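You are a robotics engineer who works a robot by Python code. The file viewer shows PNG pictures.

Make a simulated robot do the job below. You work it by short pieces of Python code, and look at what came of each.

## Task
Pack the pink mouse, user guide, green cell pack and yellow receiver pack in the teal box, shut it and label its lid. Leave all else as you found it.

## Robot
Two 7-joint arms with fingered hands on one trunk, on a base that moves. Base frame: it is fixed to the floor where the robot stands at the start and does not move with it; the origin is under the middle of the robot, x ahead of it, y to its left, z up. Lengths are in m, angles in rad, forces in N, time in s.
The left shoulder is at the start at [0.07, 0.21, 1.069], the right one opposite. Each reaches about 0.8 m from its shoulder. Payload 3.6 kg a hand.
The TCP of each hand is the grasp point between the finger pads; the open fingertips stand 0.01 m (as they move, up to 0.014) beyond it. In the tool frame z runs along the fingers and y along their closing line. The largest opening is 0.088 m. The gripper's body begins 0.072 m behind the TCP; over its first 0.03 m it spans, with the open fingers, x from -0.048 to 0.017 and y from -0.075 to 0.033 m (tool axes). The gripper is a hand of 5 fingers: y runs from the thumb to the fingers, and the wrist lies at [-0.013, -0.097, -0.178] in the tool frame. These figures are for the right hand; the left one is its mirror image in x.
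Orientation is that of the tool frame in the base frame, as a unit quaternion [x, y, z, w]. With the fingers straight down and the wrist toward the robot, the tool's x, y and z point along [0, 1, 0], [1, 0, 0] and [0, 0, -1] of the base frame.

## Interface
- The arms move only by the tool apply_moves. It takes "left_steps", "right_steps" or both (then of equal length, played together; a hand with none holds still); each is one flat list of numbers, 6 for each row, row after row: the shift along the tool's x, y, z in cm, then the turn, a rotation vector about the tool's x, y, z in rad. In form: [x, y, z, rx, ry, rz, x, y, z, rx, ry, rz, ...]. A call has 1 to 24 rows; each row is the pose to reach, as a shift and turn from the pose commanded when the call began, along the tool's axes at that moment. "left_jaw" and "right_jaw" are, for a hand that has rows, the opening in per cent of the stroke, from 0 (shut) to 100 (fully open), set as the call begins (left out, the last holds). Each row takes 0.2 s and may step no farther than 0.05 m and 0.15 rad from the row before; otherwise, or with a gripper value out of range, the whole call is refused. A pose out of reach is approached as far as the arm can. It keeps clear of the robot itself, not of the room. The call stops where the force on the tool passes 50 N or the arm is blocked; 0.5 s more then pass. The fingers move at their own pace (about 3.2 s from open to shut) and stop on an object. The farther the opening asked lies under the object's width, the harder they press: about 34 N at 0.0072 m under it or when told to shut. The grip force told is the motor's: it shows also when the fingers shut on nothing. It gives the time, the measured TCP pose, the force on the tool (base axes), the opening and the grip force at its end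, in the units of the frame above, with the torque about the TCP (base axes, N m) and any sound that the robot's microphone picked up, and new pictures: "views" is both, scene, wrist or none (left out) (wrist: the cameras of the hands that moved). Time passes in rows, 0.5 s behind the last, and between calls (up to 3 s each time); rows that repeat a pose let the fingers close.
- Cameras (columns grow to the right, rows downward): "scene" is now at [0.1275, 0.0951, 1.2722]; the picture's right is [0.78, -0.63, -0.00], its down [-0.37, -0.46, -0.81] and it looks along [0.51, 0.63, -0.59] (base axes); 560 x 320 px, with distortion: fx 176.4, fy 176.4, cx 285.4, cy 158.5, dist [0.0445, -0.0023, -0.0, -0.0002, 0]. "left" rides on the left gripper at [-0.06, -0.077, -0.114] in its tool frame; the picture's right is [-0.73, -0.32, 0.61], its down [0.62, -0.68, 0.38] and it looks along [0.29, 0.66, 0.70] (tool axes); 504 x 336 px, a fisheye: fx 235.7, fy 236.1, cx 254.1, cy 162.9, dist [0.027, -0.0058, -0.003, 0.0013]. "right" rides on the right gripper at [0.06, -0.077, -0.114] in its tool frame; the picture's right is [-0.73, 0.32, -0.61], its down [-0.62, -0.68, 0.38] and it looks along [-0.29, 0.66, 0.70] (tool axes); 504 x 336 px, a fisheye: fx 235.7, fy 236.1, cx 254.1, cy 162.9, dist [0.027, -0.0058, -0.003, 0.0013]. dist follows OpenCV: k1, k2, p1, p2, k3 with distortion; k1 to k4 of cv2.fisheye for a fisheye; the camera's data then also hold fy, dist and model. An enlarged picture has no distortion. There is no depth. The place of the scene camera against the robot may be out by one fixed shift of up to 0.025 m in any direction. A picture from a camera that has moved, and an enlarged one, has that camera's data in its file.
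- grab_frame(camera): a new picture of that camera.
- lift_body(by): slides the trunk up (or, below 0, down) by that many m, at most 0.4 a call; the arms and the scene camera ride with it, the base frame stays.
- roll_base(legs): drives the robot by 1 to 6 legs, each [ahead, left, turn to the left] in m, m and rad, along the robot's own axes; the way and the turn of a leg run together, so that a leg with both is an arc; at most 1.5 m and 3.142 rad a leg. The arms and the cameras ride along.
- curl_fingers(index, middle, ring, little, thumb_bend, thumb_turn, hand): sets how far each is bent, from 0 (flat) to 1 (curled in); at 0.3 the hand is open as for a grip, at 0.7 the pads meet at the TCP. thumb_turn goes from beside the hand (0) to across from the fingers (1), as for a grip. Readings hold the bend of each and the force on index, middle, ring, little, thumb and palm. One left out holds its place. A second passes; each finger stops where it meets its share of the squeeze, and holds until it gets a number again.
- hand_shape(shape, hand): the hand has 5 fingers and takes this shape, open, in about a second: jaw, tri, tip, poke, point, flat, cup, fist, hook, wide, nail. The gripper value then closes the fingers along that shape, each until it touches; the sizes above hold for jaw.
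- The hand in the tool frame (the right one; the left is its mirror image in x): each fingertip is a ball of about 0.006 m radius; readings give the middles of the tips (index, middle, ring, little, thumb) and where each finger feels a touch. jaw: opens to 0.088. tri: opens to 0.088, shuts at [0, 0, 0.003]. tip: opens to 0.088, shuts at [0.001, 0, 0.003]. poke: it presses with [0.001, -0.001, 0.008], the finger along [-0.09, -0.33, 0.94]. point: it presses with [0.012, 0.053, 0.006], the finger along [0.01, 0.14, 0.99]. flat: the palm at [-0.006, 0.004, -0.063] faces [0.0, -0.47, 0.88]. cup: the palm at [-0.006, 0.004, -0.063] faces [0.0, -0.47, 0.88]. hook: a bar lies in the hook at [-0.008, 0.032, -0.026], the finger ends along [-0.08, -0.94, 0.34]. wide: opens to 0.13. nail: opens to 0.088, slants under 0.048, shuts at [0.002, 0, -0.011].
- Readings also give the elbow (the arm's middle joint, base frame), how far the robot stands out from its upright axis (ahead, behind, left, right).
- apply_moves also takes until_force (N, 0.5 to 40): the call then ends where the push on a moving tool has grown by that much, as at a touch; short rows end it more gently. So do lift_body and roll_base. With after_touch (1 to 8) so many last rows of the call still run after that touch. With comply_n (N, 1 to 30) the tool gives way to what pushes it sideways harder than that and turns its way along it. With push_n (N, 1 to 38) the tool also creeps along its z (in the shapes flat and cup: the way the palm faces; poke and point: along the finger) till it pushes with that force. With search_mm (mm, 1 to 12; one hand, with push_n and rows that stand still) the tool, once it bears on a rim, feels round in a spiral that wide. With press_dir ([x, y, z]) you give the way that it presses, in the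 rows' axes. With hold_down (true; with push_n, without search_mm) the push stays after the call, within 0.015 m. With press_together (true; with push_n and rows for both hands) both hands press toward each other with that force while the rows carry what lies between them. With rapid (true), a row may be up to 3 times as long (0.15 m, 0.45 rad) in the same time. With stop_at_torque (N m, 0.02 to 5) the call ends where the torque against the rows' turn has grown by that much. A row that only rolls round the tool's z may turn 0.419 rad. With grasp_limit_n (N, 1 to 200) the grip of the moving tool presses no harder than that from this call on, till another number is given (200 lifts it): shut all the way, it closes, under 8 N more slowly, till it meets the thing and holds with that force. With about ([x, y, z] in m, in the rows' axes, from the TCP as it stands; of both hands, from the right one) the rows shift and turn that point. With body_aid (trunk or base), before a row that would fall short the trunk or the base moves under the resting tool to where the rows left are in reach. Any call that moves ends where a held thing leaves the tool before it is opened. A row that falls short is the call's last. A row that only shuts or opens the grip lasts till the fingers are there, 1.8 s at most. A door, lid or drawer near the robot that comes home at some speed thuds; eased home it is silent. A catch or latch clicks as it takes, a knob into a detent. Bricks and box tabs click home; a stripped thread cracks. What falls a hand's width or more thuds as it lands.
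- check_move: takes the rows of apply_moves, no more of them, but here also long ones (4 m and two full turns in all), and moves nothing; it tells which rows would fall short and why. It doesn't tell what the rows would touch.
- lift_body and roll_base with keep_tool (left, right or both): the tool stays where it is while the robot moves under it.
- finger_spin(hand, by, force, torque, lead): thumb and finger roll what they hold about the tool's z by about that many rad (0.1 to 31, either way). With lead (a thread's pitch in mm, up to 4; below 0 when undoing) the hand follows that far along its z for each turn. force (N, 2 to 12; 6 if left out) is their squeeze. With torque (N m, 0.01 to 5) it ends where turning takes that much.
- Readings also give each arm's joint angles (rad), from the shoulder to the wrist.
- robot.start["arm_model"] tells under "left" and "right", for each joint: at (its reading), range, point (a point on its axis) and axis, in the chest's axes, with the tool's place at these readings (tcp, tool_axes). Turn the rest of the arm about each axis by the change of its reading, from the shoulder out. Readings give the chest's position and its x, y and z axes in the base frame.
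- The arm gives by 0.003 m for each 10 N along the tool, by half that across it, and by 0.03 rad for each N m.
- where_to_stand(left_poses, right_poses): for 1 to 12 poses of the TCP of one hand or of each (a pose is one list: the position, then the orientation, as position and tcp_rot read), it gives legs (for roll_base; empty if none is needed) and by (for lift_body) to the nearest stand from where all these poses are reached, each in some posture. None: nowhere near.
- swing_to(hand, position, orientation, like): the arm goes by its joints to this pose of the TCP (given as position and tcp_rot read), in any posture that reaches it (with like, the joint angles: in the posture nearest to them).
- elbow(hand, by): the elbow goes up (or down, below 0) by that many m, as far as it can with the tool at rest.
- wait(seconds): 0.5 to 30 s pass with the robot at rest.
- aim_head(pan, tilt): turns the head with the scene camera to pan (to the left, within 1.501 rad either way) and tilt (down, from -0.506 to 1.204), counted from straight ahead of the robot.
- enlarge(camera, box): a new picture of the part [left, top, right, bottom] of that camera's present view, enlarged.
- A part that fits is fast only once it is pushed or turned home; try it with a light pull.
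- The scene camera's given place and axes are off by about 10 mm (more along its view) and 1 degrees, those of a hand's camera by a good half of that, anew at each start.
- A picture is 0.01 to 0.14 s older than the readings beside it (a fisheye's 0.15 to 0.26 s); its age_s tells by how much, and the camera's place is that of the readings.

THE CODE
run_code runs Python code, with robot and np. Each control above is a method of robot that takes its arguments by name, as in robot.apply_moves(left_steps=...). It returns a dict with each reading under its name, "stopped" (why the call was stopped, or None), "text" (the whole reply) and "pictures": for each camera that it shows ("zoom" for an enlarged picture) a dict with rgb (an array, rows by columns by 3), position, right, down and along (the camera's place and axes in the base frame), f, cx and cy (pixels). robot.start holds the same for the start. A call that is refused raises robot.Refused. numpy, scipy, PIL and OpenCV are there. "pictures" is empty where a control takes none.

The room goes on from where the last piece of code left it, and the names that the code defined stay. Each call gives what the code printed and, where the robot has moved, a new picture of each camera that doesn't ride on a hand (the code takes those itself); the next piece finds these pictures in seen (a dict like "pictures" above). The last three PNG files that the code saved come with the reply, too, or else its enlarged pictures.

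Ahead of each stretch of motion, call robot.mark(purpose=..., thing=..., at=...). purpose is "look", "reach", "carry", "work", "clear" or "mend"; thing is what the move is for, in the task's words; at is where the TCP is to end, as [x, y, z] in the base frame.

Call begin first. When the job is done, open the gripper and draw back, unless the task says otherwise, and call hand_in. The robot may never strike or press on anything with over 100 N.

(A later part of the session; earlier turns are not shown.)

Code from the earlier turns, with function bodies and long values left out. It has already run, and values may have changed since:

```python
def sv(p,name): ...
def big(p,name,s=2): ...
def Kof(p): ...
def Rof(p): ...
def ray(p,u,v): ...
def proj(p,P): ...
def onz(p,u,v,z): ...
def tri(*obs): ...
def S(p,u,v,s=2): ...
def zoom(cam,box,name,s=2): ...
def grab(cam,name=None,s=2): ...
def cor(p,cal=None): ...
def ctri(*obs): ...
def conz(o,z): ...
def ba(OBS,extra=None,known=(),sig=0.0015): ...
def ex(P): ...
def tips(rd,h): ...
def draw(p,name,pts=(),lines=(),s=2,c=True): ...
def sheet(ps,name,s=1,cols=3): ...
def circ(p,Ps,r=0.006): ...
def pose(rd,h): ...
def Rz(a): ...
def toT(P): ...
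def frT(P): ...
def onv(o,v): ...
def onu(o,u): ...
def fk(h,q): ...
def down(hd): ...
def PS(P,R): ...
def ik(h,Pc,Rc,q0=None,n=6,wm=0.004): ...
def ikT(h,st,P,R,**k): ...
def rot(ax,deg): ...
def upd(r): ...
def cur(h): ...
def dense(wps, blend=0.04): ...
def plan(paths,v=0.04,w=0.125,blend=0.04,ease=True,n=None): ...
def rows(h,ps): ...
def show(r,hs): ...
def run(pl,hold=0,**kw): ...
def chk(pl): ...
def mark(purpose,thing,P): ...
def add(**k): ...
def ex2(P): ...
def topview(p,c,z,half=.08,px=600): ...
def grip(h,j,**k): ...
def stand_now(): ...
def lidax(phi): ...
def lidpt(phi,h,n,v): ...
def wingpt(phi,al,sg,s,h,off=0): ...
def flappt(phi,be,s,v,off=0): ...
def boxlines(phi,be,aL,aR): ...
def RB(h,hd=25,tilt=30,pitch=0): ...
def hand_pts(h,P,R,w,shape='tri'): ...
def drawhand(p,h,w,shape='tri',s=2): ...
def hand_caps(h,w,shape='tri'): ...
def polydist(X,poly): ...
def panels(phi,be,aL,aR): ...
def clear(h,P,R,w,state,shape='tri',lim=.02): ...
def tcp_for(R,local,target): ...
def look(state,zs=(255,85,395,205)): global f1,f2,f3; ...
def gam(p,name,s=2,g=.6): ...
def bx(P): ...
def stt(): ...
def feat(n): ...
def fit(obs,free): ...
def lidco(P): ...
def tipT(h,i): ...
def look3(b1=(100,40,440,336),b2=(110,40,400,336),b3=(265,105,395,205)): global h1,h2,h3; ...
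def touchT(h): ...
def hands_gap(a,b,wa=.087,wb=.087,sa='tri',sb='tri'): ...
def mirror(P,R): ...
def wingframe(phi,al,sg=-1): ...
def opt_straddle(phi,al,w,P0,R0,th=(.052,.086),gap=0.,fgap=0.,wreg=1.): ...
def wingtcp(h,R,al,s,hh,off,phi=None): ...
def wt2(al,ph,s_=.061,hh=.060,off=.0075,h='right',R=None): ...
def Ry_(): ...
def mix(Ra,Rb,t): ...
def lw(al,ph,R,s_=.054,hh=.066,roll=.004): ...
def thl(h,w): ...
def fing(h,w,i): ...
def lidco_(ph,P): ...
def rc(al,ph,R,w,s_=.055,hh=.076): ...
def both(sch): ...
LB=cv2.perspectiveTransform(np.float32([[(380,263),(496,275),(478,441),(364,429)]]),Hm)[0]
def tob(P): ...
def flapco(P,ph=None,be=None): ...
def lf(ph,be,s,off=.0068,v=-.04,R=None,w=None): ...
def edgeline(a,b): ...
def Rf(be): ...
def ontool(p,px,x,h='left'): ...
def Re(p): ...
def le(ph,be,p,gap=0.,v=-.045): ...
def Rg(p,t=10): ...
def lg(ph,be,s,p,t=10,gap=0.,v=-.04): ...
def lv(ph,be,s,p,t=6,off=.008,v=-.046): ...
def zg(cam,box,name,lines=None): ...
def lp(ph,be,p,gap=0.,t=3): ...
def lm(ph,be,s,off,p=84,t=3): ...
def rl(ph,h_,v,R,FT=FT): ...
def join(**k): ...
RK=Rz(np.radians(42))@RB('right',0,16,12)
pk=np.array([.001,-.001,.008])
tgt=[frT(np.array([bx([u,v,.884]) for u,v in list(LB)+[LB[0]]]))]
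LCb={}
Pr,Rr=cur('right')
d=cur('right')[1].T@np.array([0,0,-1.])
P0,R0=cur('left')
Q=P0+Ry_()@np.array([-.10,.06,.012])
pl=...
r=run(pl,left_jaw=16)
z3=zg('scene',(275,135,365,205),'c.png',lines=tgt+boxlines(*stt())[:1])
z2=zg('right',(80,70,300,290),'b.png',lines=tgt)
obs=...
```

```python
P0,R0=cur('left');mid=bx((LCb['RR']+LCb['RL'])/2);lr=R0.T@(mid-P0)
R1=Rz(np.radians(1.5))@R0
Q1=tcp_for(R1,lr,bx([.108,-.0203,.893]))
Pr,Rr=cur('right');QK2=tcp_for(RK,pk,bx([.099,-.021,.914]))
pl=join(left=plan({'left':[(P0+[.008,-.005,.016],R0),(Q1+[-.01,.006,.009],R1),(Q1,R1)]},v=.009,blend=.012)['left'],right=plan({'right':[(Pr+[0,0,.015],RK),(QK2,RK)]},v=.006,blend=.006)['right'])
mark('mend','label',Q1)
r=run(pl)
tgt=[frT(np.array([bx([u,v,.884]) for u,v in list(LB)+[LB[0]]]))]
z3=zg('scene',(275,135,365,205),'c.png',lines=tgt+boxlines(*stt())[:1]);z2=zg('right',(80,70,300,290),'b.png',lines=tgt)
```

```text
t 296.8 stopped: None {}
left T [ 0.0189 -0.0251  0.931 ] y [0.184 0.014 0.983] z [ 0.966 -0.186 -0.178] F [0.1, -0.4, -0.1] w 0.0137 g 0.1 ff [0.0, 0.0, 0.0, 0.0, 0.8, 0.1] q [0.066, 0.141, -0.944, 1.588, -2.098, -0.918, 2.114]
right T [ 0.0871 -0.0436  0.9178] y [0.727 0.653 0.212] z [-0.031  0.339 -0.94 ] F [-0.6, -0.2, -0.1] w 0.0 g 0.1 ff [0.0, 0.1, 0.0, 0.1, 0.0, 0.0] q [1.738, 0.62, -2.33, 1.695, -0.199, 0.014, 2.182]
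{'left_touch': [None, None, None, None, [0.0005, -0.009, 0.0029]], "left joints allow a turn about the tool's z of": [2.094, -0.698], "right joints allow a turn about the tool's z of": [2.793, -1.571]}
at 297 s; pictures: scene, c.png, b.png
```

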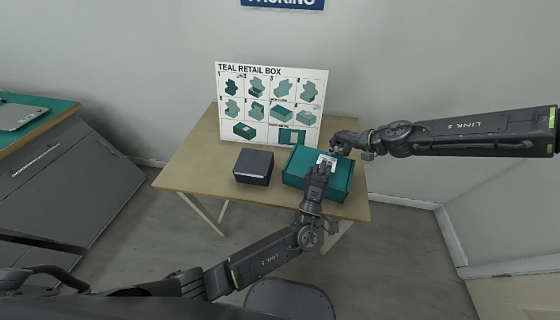

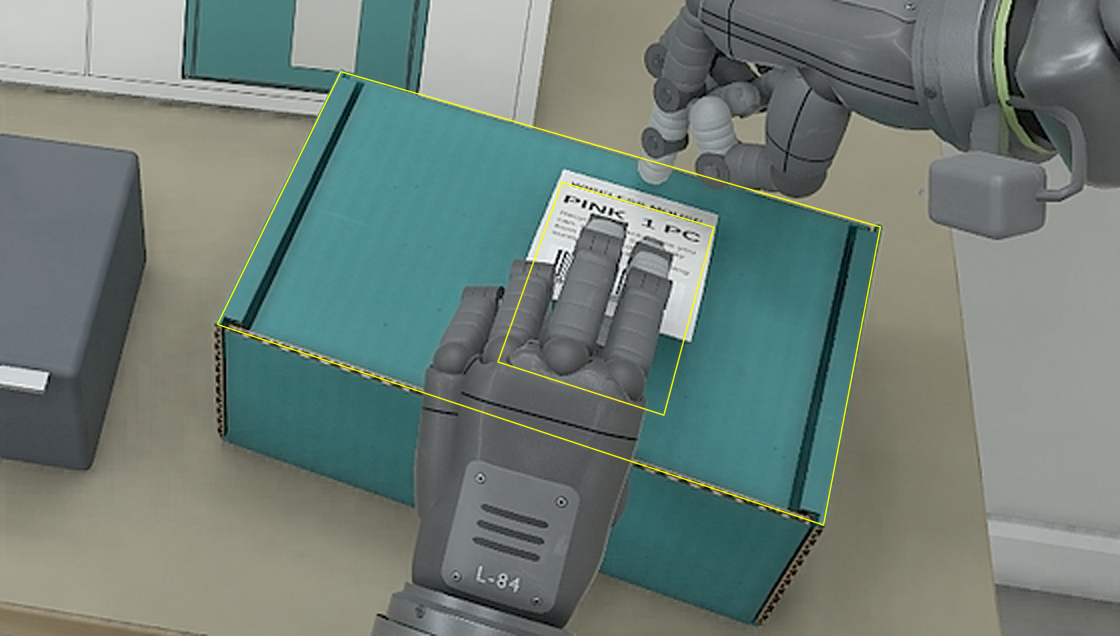

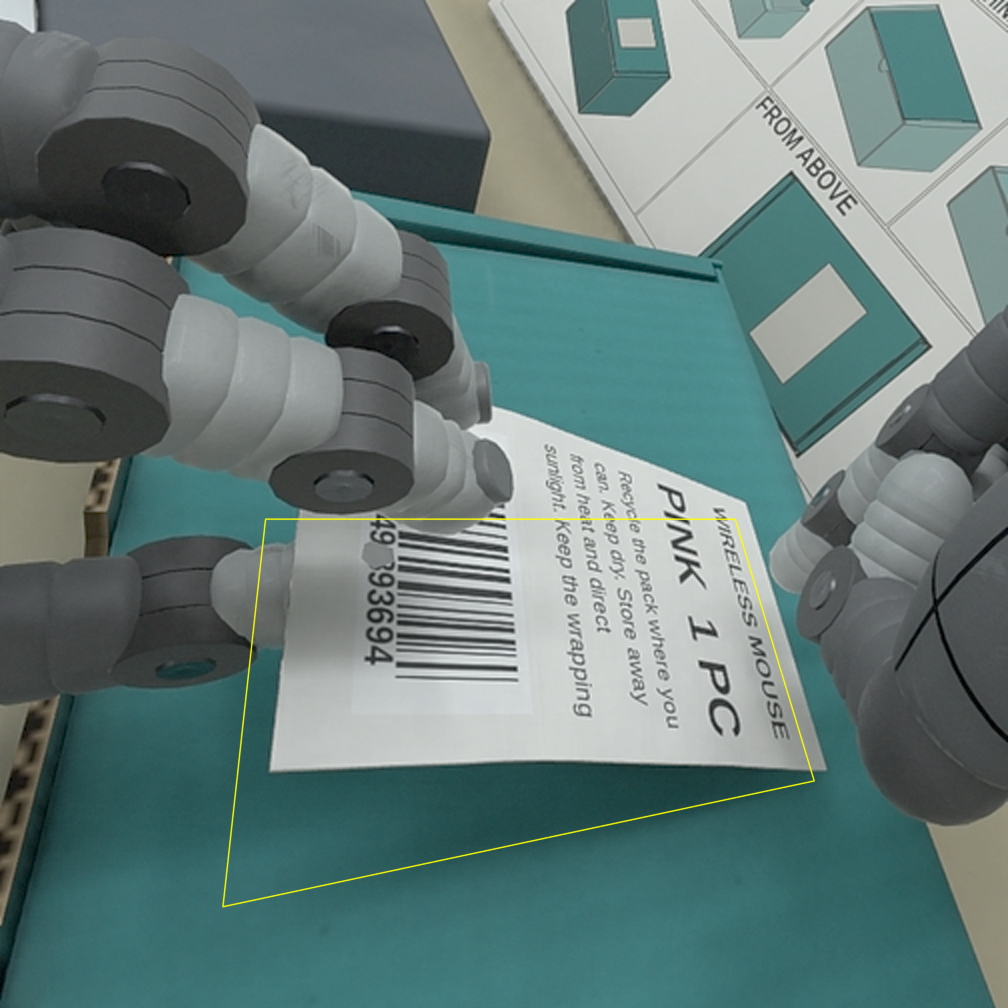

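```python
for h in ('left','right'):
    P,R=cur(h); print(h,np.round(P,4),np.round(tob(P),4)); print(np.round(R,3))
z3=zg('scene',(275,135,365,205),'c.png',lines=tgt+boxlines(*stt())[:1]); z2=zg('right',(80,70,300,290),'b.png',lines=tgt)
```

```text
left [ 0.0189 -0.0251  0.931 ] [ 0.0315 -0.022   0.931 ]
[[ 0.18   0.184  0.966]
 [ 0.982  0.014 -0.186]
 [-0.048  0.983 -0.178]]
right [ 0.0871 -0.0436  0.9178] [ 0.1022 -0.0257  0.9178]
[[-0.686  0.727 -0.031]
 [ 0.677  0.653  0.339]
 [ 0.267  0.212 -0.94 ]]
at 297 s; pictures: c.png, b.png
```

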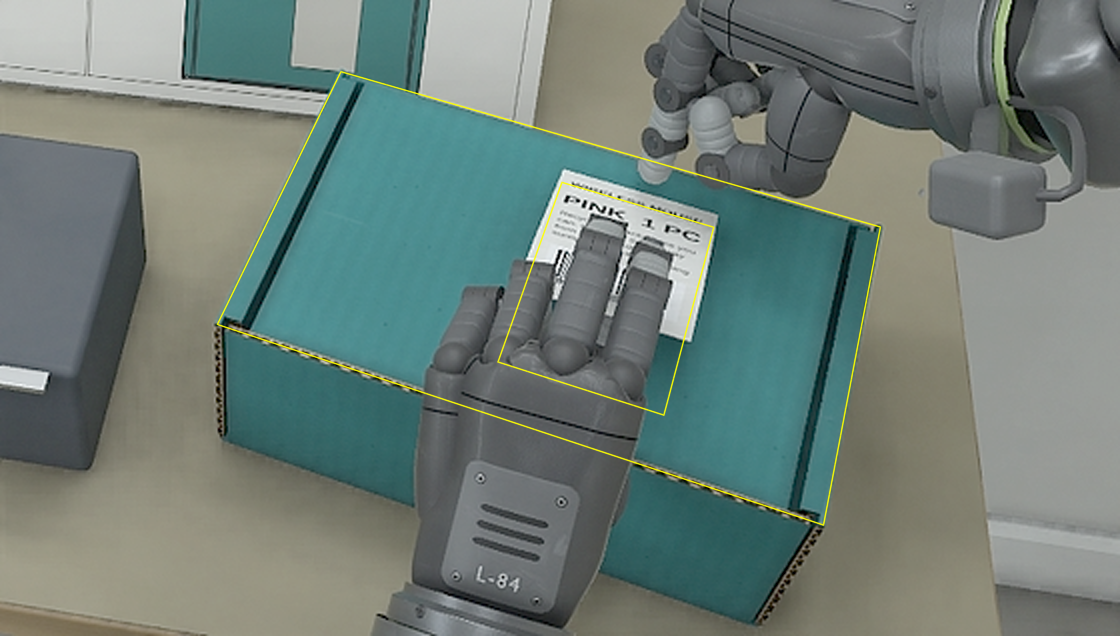

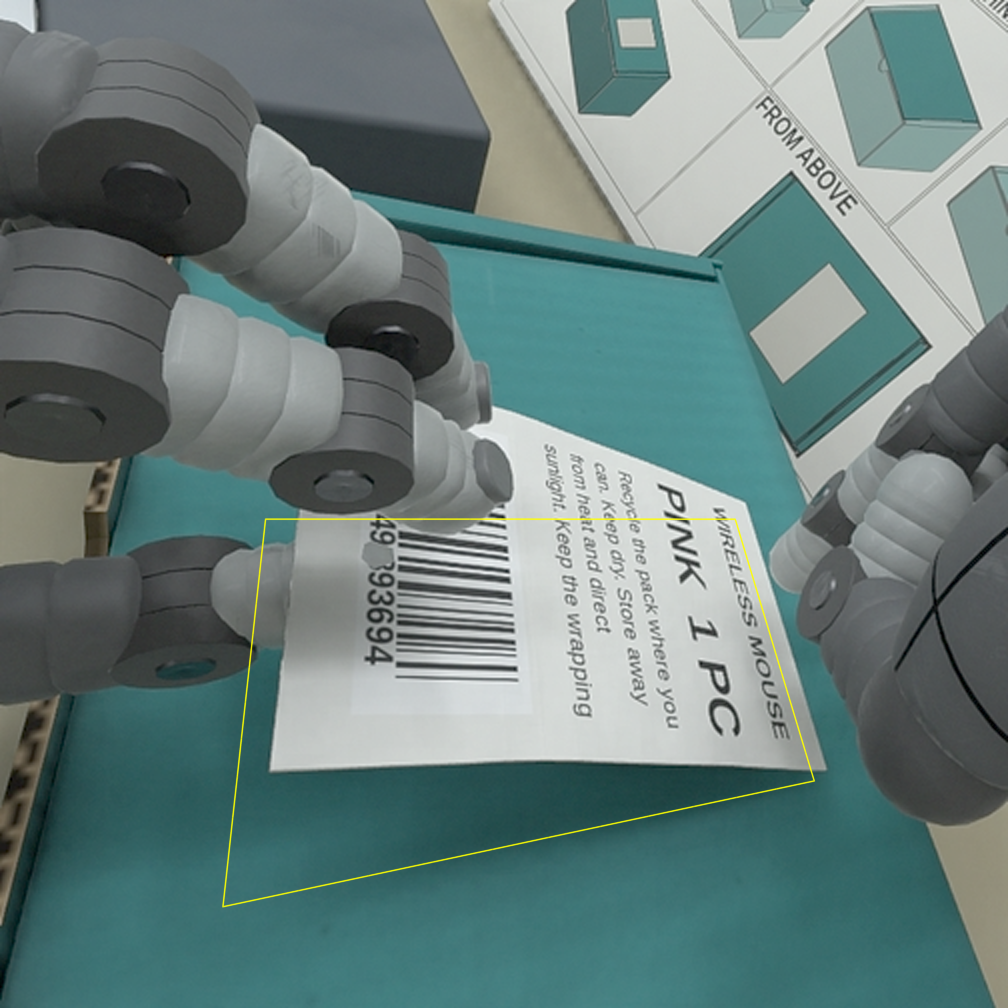

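```python
for n,a,b in (('RR',(718,214),(827,770)),('RL',(563,169),(744,500)),('FR',(692,341),(271,771))):
    p,res=ctri(S(z3,*a),S(z2,*b)); print(n,tob(toT(p)).round(4),res)
print({k:tob(v).round(4) for k,v in touchT('left').items()})
P,R=cur('left')
for t in r['left_fingertips']: print(tob(P+R@np.array(t)).round(4))
P,R=cur('right')
print(pk,tob(P+R@np.array(pk)).round(4))
for t in r['right_fingertips']: print(tob(P+R@np.array(t)).round(4))
```

```text
RR [ 0.1084 -0.0504  0.8913] [0.0008, 0.0008]
RL [0.1088 0.0101 0.8909] [0.0005, 0.0005]
FR [ 0.0237 -0.0504  0.9251] [0.0002, 0.0002]
{4: array([ 0.0328, -0.0219,  0.9216])}
[ 0.0377 -0.028   0.944 ]
[ 0.037  -0.0128  0.9432]
[-0.0159 -0.0019  0.9323]
[-0.0199  0.0082  0.9323]
[ 0.0324 -0.0228  0.916 ]
[ 0.001 -0.001  0.008] [ 0.1    -0.0234  0.9103]
[ 0.1    -0.0238  0.9162]
[ 0.1109 -0.0448  0.9518]
[ 0.12   -0.0558  0.9544]
[ 0.1284 -0.0644  0.9574]
[ 0.0997 -0.0365  0.951 ]
at 297 s; pictures: none, as the robot has not moved
```

```python
PL,RL_=cur('left')
ub=Ry_()@np.array([1.,0,0])
PL1=PL+ub*0.001+np.array([0,0,-0.008])
pr=[tcp_for(RK,pk,bx([0.100,-0.0215,z])) for z in (0.906,0.901,0.896,0.892,0.889,0.886,0.884,0.882)]
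pl={'left':[(PL+(PL1-PL)*t,RL_) for t in (0.4,0.8,1,1,1,1,1,1)],'right':[(p,RK) for p in pr]}
mark('carry','label',PL1)
r=run(pl,until_force=3)
P,R=cur('right');print(tob(P+R@np.array(pk)).round(4))
z3=zg('scene',(275,135,365,205),'c.png',lines=tgt+boxlines(*stt())[:1]); z2=zg('right',(80,70,300,290),'b.png',lines=tgt)
```

```text
t 299.2 stopped: stopped in row 8 (right hand): the force on the tool changed by as much as was asked; the commanded pose now lies on the row's line, as far along as the tool got {}
left T [ 0.019  -0.0244  0.924 ] y [0.183 0.015 0.983] z [ 0.966 -0.187 -0.177] F [1.1, 0.5, -0.6] w 0.0157 g 0.1 ff [0.1, 0.0, 0.0, 0.0, 0.4, 0.0] q [0.073, 0.141, -0.953, 1.557, -2.105, -0.937, 2.136]
right T [ 0.0861 -0.0403  0.8935] y [0.724 0.659 0.202] z [-0.046  0.338 -0.94 ] F [-0.1, -0.4, 1.5] w 0.0 g 0.1 ff [0.6, 0.0, 0.0, 0.1, 0.0, 0.0] q [1.651, 0.611, -2.288, 1.642, -0.209, 0.023, 2.147]
{'left_touch': [None, None, None, None, [-0.0001, -0.0097, 0.0049]], 'right_touch': [[-0.002, 0.0009, 0.0077], None, None, None, None], "left joints allow a turn about the tool's z of": [2.094, -0.873], "right joints allow a turn about the tool's z of": [2.967, -1.396], 'stopped in row 8 (right hand)': "the force on the tool changed by as much as was asked; the commanded pose now lies on the row's line, as far along as the tool got"}
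[ 0.0981 -0.0204  0.8861]
at 299 s; pictures: scene, c.png, b.png
```

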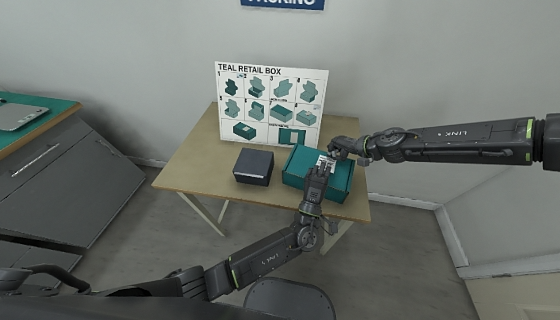

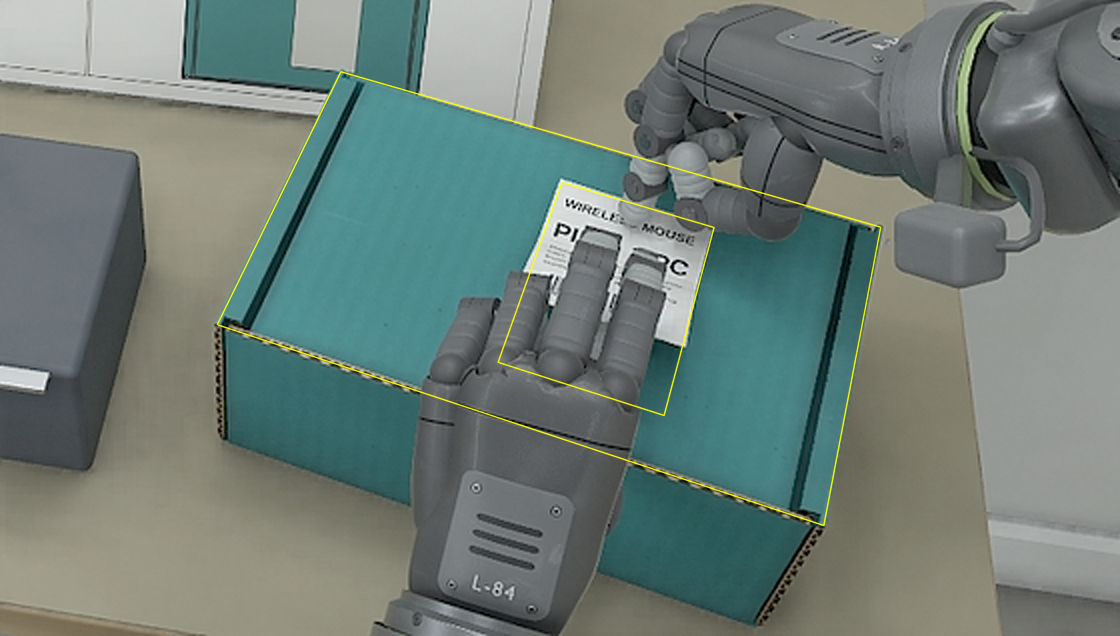

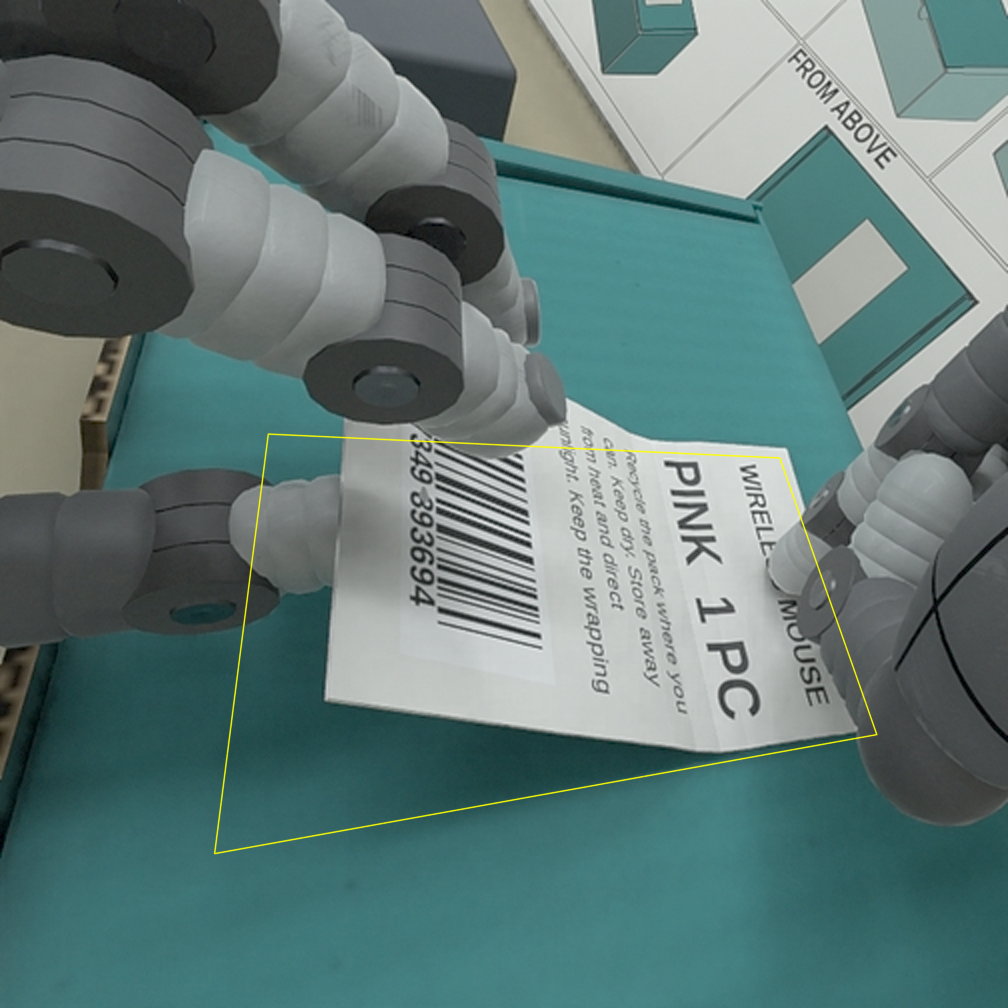

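```python
p,res=ctri(S(z3,688,347),S(z2,325,701)); print('FR',tob(toT(p)).round(4),res, {k:tob(v).round(4) for k,v in touchT('left').items()})
P,R=cur('right')
mark('work','label',P+np.array([0,0,-0.002]))
r=upd(robot.apply_moves(right_steps=[0.]*6*4,push_n=14,hold_down=True,press_dir=list(R.T@[0,0,-1.])));show(r,['left','right'])
print({k:tob(v).round(4) for k,v in touchT('right').items()},{k:tob(v).round(4) for k,v in touchT('left').items()})
z3=zg('scene',(275,135,365,205),'c.png',lines=tgt+boxlines(*stt())[:1]); z2=zg('right',(80,70,300,290),'b.png',lines=tgt)
```

```text
FR [ 0.0279 -0.0498  0.9162] [0.0007, 0.0007] {4: array([ 0.0346, -0.0218,  0.9136])}
t 300.2 stopped: None {}
left T [ 0.0182 -0.0248  0.9232] y [0.182 0.014 0.983] z [ 0.966 -0.188 -0.176] F [-0.3, 0.0, -0.6] w 0.0133 g 0.0 ff [0.0, 0.0, 0.1, 0.1, 0.0, 0.1] q [0.073, 0.14, -0.953, 1.555, -2.105, -0.937, 2.138]
right T [ 0.0874 -0.0398  0.893 ] y [0.724 0.658 0.206] z [-0.042  0.341 -0.939] F [-0.5, 1.4, 11.2] w 0.0 g 0.0 ff [11.7, 0.1, 0.0, 0.0, 0.1, 0.0] q [1.635, 0.613, -2.274, 1.63, -0.213, 0.028, 2.138]
{'left_mean force': [0.1, 0.09, -0.09], 'right_mean force': [-0.77, 0.72, 9.01], 'right_still pressing with': 14, 'right_touch': [[-0.003, 0.0015, 0.0068], None, None, None, None], "right joints allow a turn about the tool's z of": [2.967, -1.396]}
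{0: array([ 0.1041, -0.0201,  0.8861])} {}
at 300 s; pictures: scene, c.png, b.png
```

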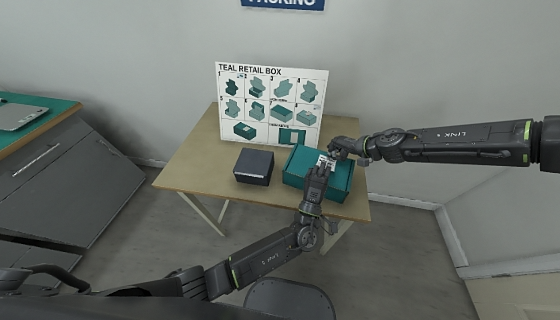

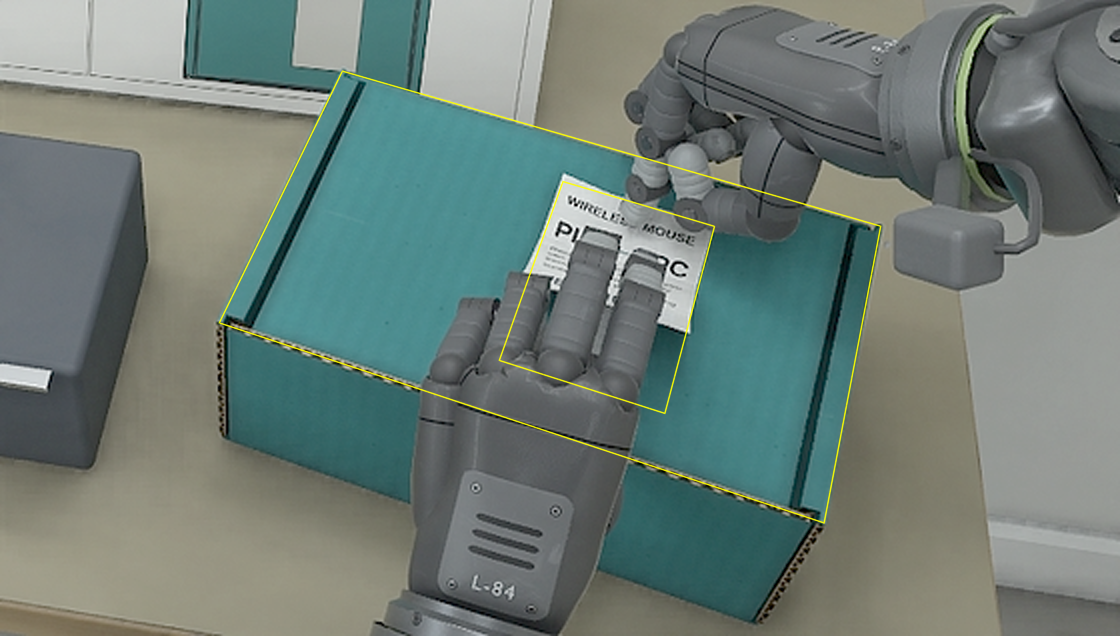

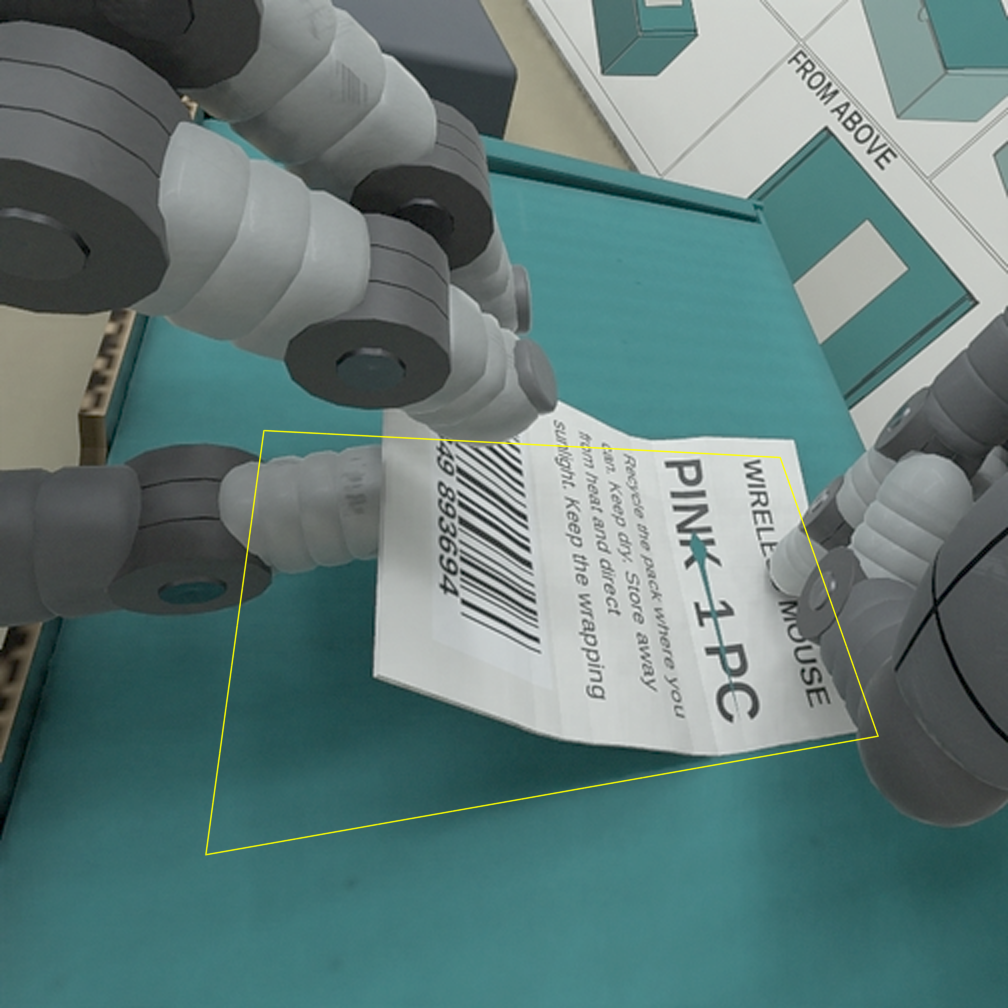

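```python
z3=zg('scene',(310,148,340,178),'c.png',lines=tgt); z2=zg('right',(80,70,300,290),'b.png',lines=tgt)
z1=zg('left',(0,0,504,336),'a.png',lines=tgt)
```

```text
at 300 s; pictures: c.png, b.png, a.png
```

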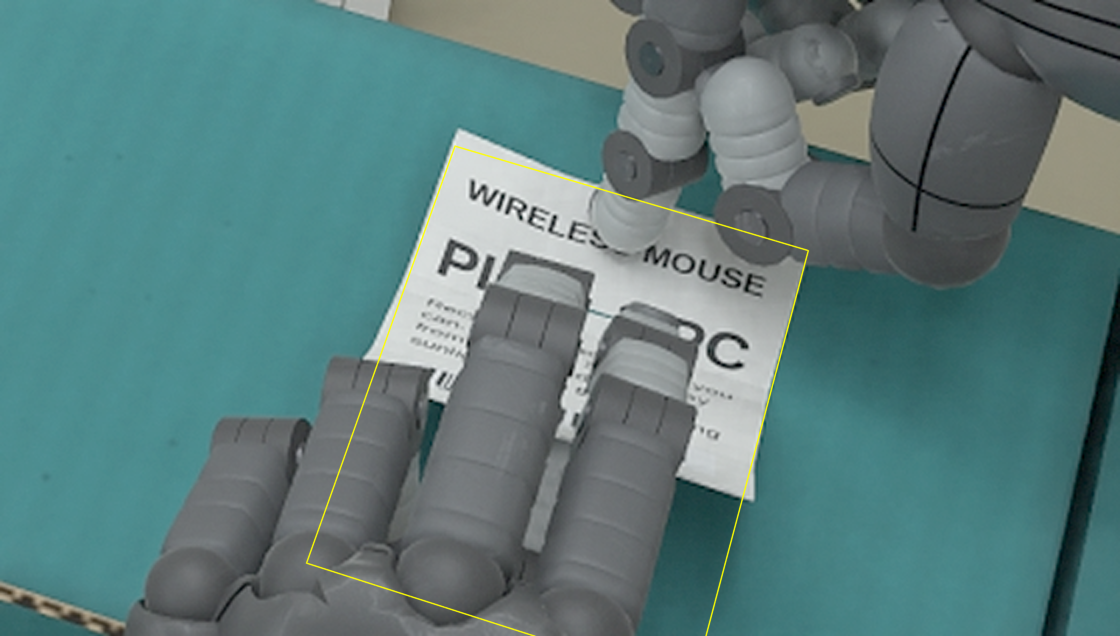

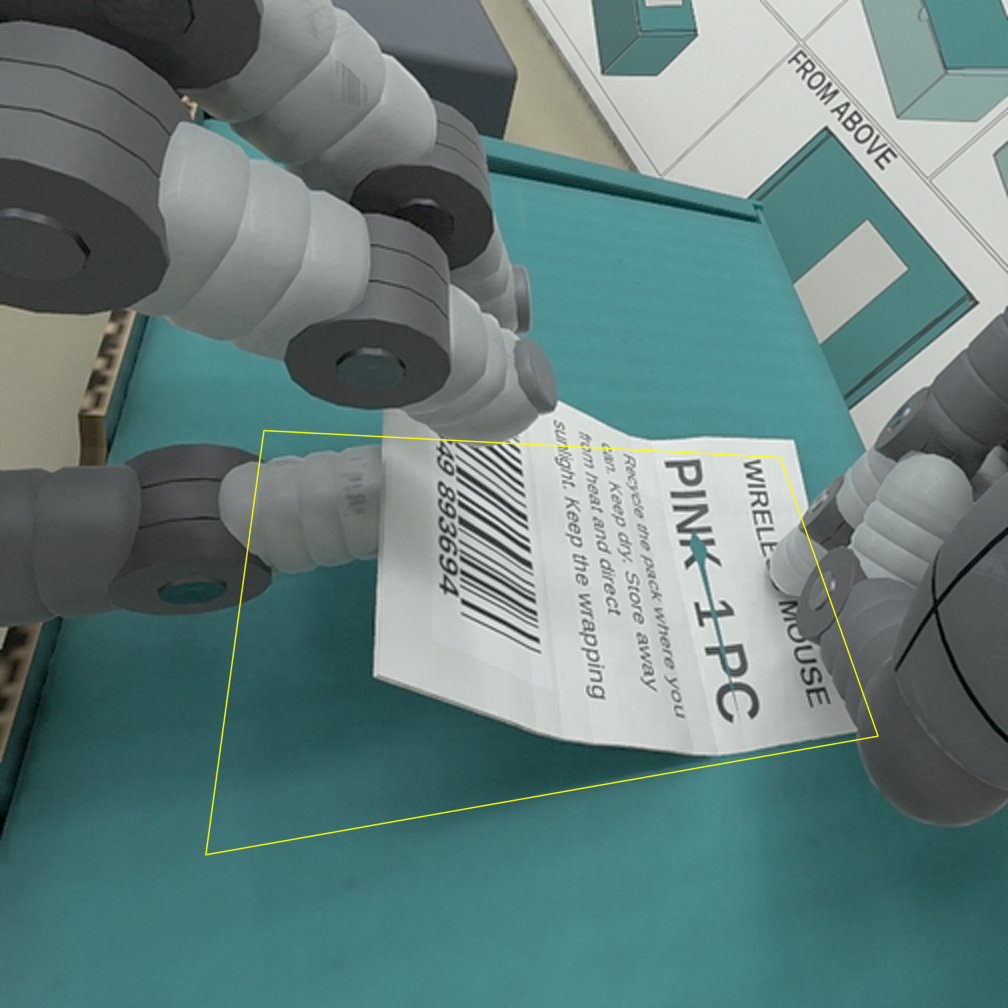

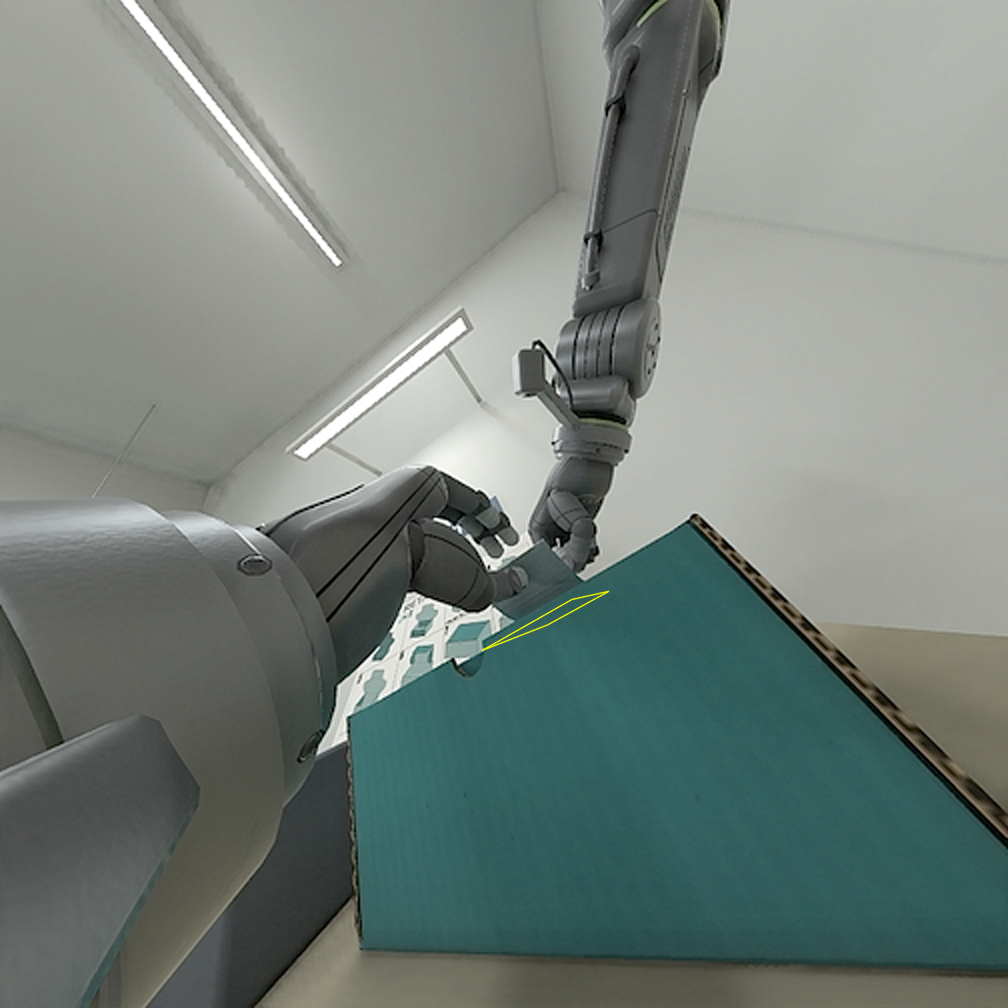

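```python
PL,RL_=cur('left')
PL1=PL-ub*0.022
mark('clear','label',PL1)
pl={'left':[(PL+(PL1-PL)*t,RL_) for t in (0.12,0.3,0.52,0.76,1)]}
r=run(pl,until_force=5);show(r,['right'])
z3=zg('scene',(275,135,365,205),'c.png',lines=tgt+boxlines(*stt())[:1]); z2=zg('right',(80,70,300,290),'b.png',lines=tgt)
```

```text
t 302.7 stopped: None {}
left T [-0.0023 -0.02    0.9225] y [0.182 0.014 0.983] z [ 0.966 -0.188 -0.176] F [0.6, -0.2, 1.0] w 0.0133 g 0.1 ff [0.0, 0.0, 0.1, 0.0, 0.1, 0.1] q [0.03, 0.169, -0.969, 1.607, -2.112, -0.955, 2.119]
{'right_still pressing with': 14, 'right_touch': [[-0.003, 0.0022, 0.0076], None, None, None, None], "left joints allow a turn about the tool's z of": [2.094, -0.873]}
t 302.7 stopped: None {}
right T [ 0.0876 -0.0398  0.8929] y [0.724 0.658 0.208] z [-0.041  0.342 -0.939] F [-2.3, -1.5, 14.9] w 0.0 g 0.0 ff [15.1, 0.1, 0.1, 0.0, 0.0, 0.0] q [1.632, 0.611, -2.272, 1.625, -0.213, 0.033, 2.136]
{'right_still pressing with': 14, 'right_touch': [[-0.003, 0.0022, 0.0076], None, None, None, None], "left joints allow a turn about the tool's z of": [2.094, -0.873]}
at 303 s; pictures: scene, c.png, b.png
```

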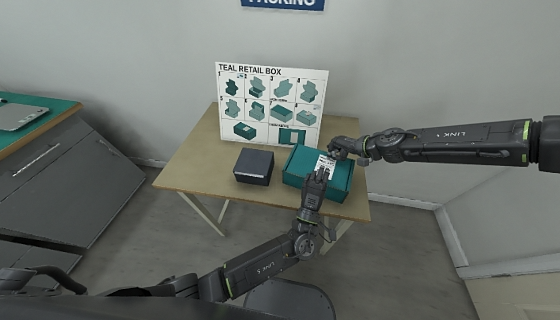

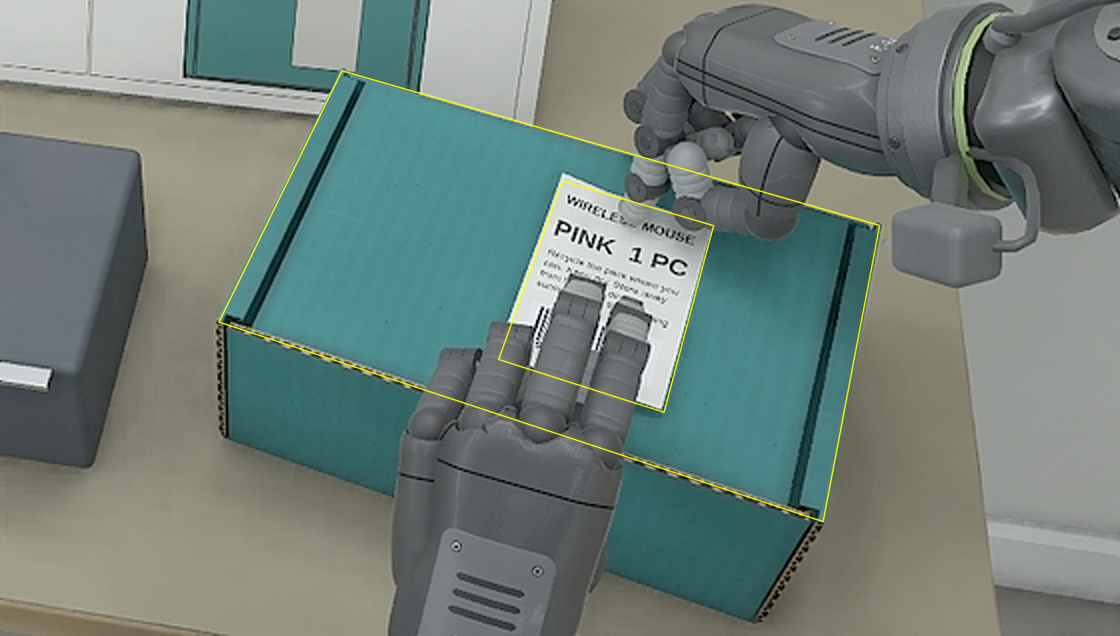

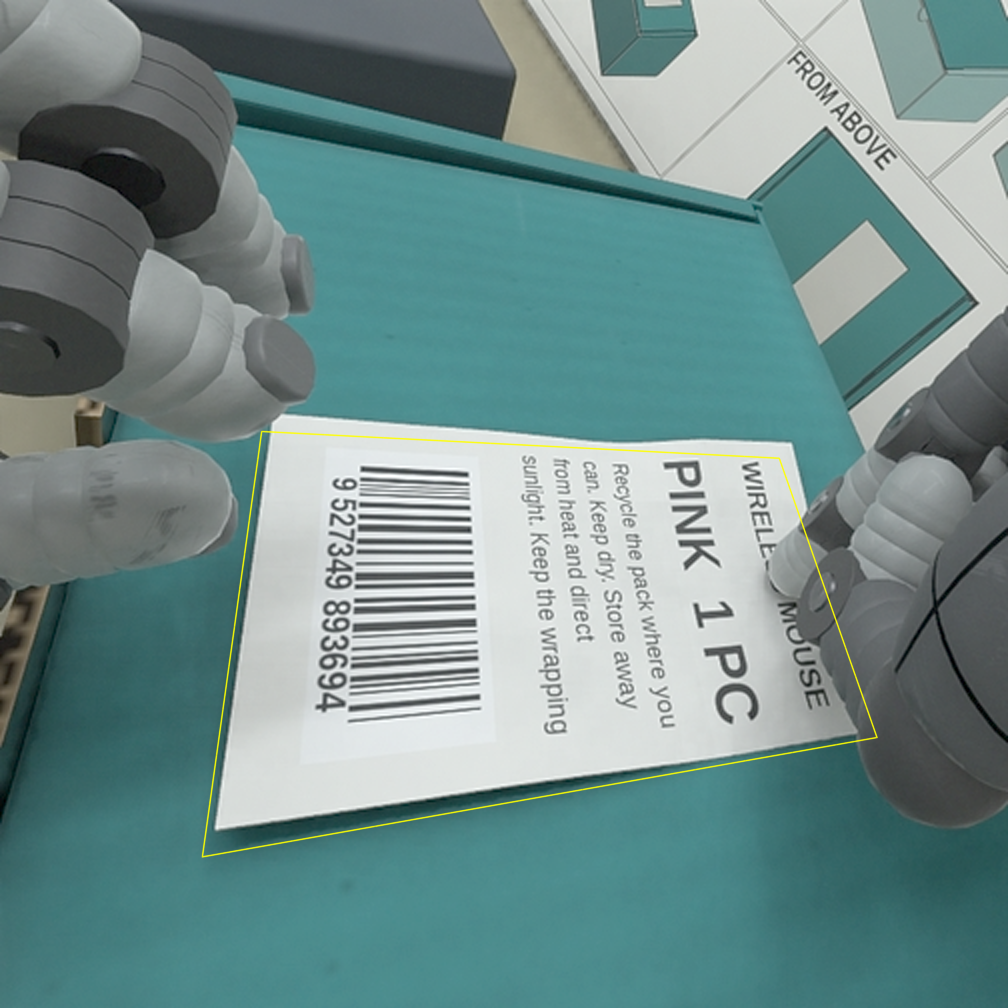

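```python
PL,RL_=cur('left')
RS=Ry_()@RB('left',0,0,32)
print(np.round(RS,3))
thumb=np.array([0,-0.007,0.003])
PS=tcp_for(RS,thumb,bx([0.035,0.068,0.884+0.006+0.006]))
mid=(PL+PS)/2+np.array([0,0,0.012])
plS=plan({'left':[(mid,mix(RL_,RS,0.55)),(PS,RS)]},v=0.03,w=0.125,blend=0.03)
print(len(plS['left']));chk(plS)
for p,R in plS['left']:
    X,r1,n1=hand_pts('left',p,R,0.013,'tri')
    B=np.array([tob(x) for x in X]); over=(B[:,0]+r1>-0.003)
    i=np.argmin(np.where(over,B[:,2]-r1,9)); j=np.argmin(B[:,2]-r1)
    print(tob(p).round(3),n1[i],round(B[i,2]-r1[i],4),n1[j],round(B[j,2]-r1[j],4), 'vmaxT',round((X[:,1]+r1).max(),3))
for uv in ((0.025,0.004),(0.104,0.004),(0.025,-0.044)):
    try: print(hands_gap((PS,RS),(tcp_for(RK,pk,bx([*uv,0.885])),RK),0,0,'tri','tri'))
    except Exception as e: print(e)
```

```text
[[ 0.21   0.829  0.518]
 [ 0.978 -0.178 -0.112]
 [ 0.     0.53  -0.848]]
8
8 rows: every row is in reach
left fingertips at the last pose, as now bent (base frame): [[0.697, 0.203, 0.906], [0.696, 0.218, 0.906], [0.651, 0.227, 0.939], [0.648, 0.236, 0.942], [0.672, 0.207, 0.894]]
[ 0.012 -0.014  0.923] th1 0.8963 wrist 0.8238 vmaxT 0.081
[ 0.016 -0.003  0.923] th1 0.8994 wrist 0.8483 vmaxT 0.094
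[0.02  0.009 0.923] th1 0.9022 wrist 0.8727 vmaxT 0.107
[0.024 0.021 0.922] th2 0.903 wrist 0.8957 vmaxT 0.118
[0.028 0.034 0.918] th2 0.9001 th2 0.9001 vmaxT 0.131
[0.033 0.048 0.912] th2 0.8947 th2 0.8947 vmaxT 0.143
[0.037 0.062 0.905] th2 0.8888 th2 0.8888 vmaxT 0.155
[0.039 0.068 0.902] th2 0.8864 th2 0.8864 vmaxT 0.159
(25, 'ind1', 'ind0')
(59, 'ind1', 'ind1')
(72, 'ind0', 'ind0')
at 303 s; pictures: scene
```

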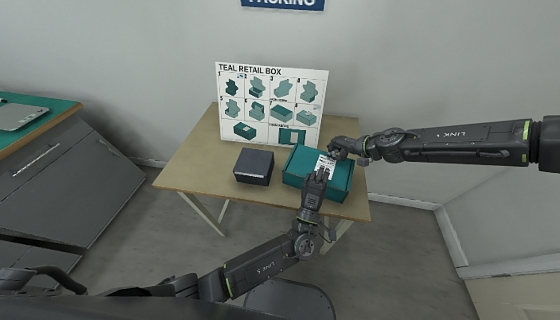

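```python
PS=PS-np.array([0,0,0.002])
plS=plan({'left':[(mid,mix(RL_,RS,0.55)),(PS,RS)]},v=0.03,w=0.125,blend=0.03)
mark('reach','teal box',PS)
r=run(plS,left_jaw=0)
if not r['stopped']:
    mark('work','teal box',PS-np.array([0,0,0.004]))
    r=upd(robot.apply_moves(left_steps=[0.]*6*4,push_n=8,hold_down=True,press_dir=list(cur('left')[1].T@[0,0,-1.])));show(r,['left','right'])
    print({k:tob(v).round(4) for k,v in touchT('left').items()})
z3=zg('scene',(275,135,365,205),'c.png',lines=tgt+boxlines(*stt())[:1]); z2=zg('right',(80,70,300,290),'b.png',lines=tgt)
```

```text
t 305.6 stopped: None {}
left T [0.0456 0.0617 0.9007] y [ 0.829 -0.179  0.529] z [ 0.518 -0.112 -0.848] F [-0.5, 0.1, -0.3] w 0.0001 g 2.8 ff [0.0, 0.1, 0.0, 0.0, 0.0, 0.0] q [0.15, 0.358, -0.733, 2.058, -0.382, -0.946, 0.784]
{'right_still pressing with': 14, 'right_touch': [[-0.0027, 0.0043, 0.0078], None, None, None, None], "left joints allow a turn about the tool's z of": [5.236, -0.873]}
t 307.1 stopped: None {}
left T [0.0465 0.0608 0.8919] y [ 0.829 -0.179  0.531] z [ 0.519 -0.111 -0.848] F [-0.6, -0.8, 4.4] w 0.0001 g 4.5 ff [0.1, 0.1, 0.0, 0.1, 10.7, 0.1] q [0.138, 0.354, -0.731, 2.033, -0.403, -0.915, 0.798]
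right T [ 0.0854 -0.0406  0.8931] y [0.724 0.658 0.206] z [-0.042  0.341 -0.939] F [-4.0, -4.8, 13.8] w 0.0 g 0.0 ff [14.5, 0.1, 0.1, 0.0, 0.0, 0.0] q [1.634, 0.613, -2.274, 1.628, -0.211, 0.031, 2.136]
{'left_mean force': [-0.97, 0.21, 2.55], 'left_still pressing with': 8, 'left_touch': [None, None, None, None, [-0.0014, -0.0011, 0.0047]], 'right_mean force': [-3.3, -4.38, 13.04], 'right_still pressing with': 14, 'right_touch': [[-0.0025, 0.0049, 0.0075], None, None, None, None], "left joints allow a turn about the tool's z of": [5.061, -0.698]}
{4: array([0.0421, 0.0664, 0.8873])}
at 307 s; pictures: scene, c.png, b.png
```

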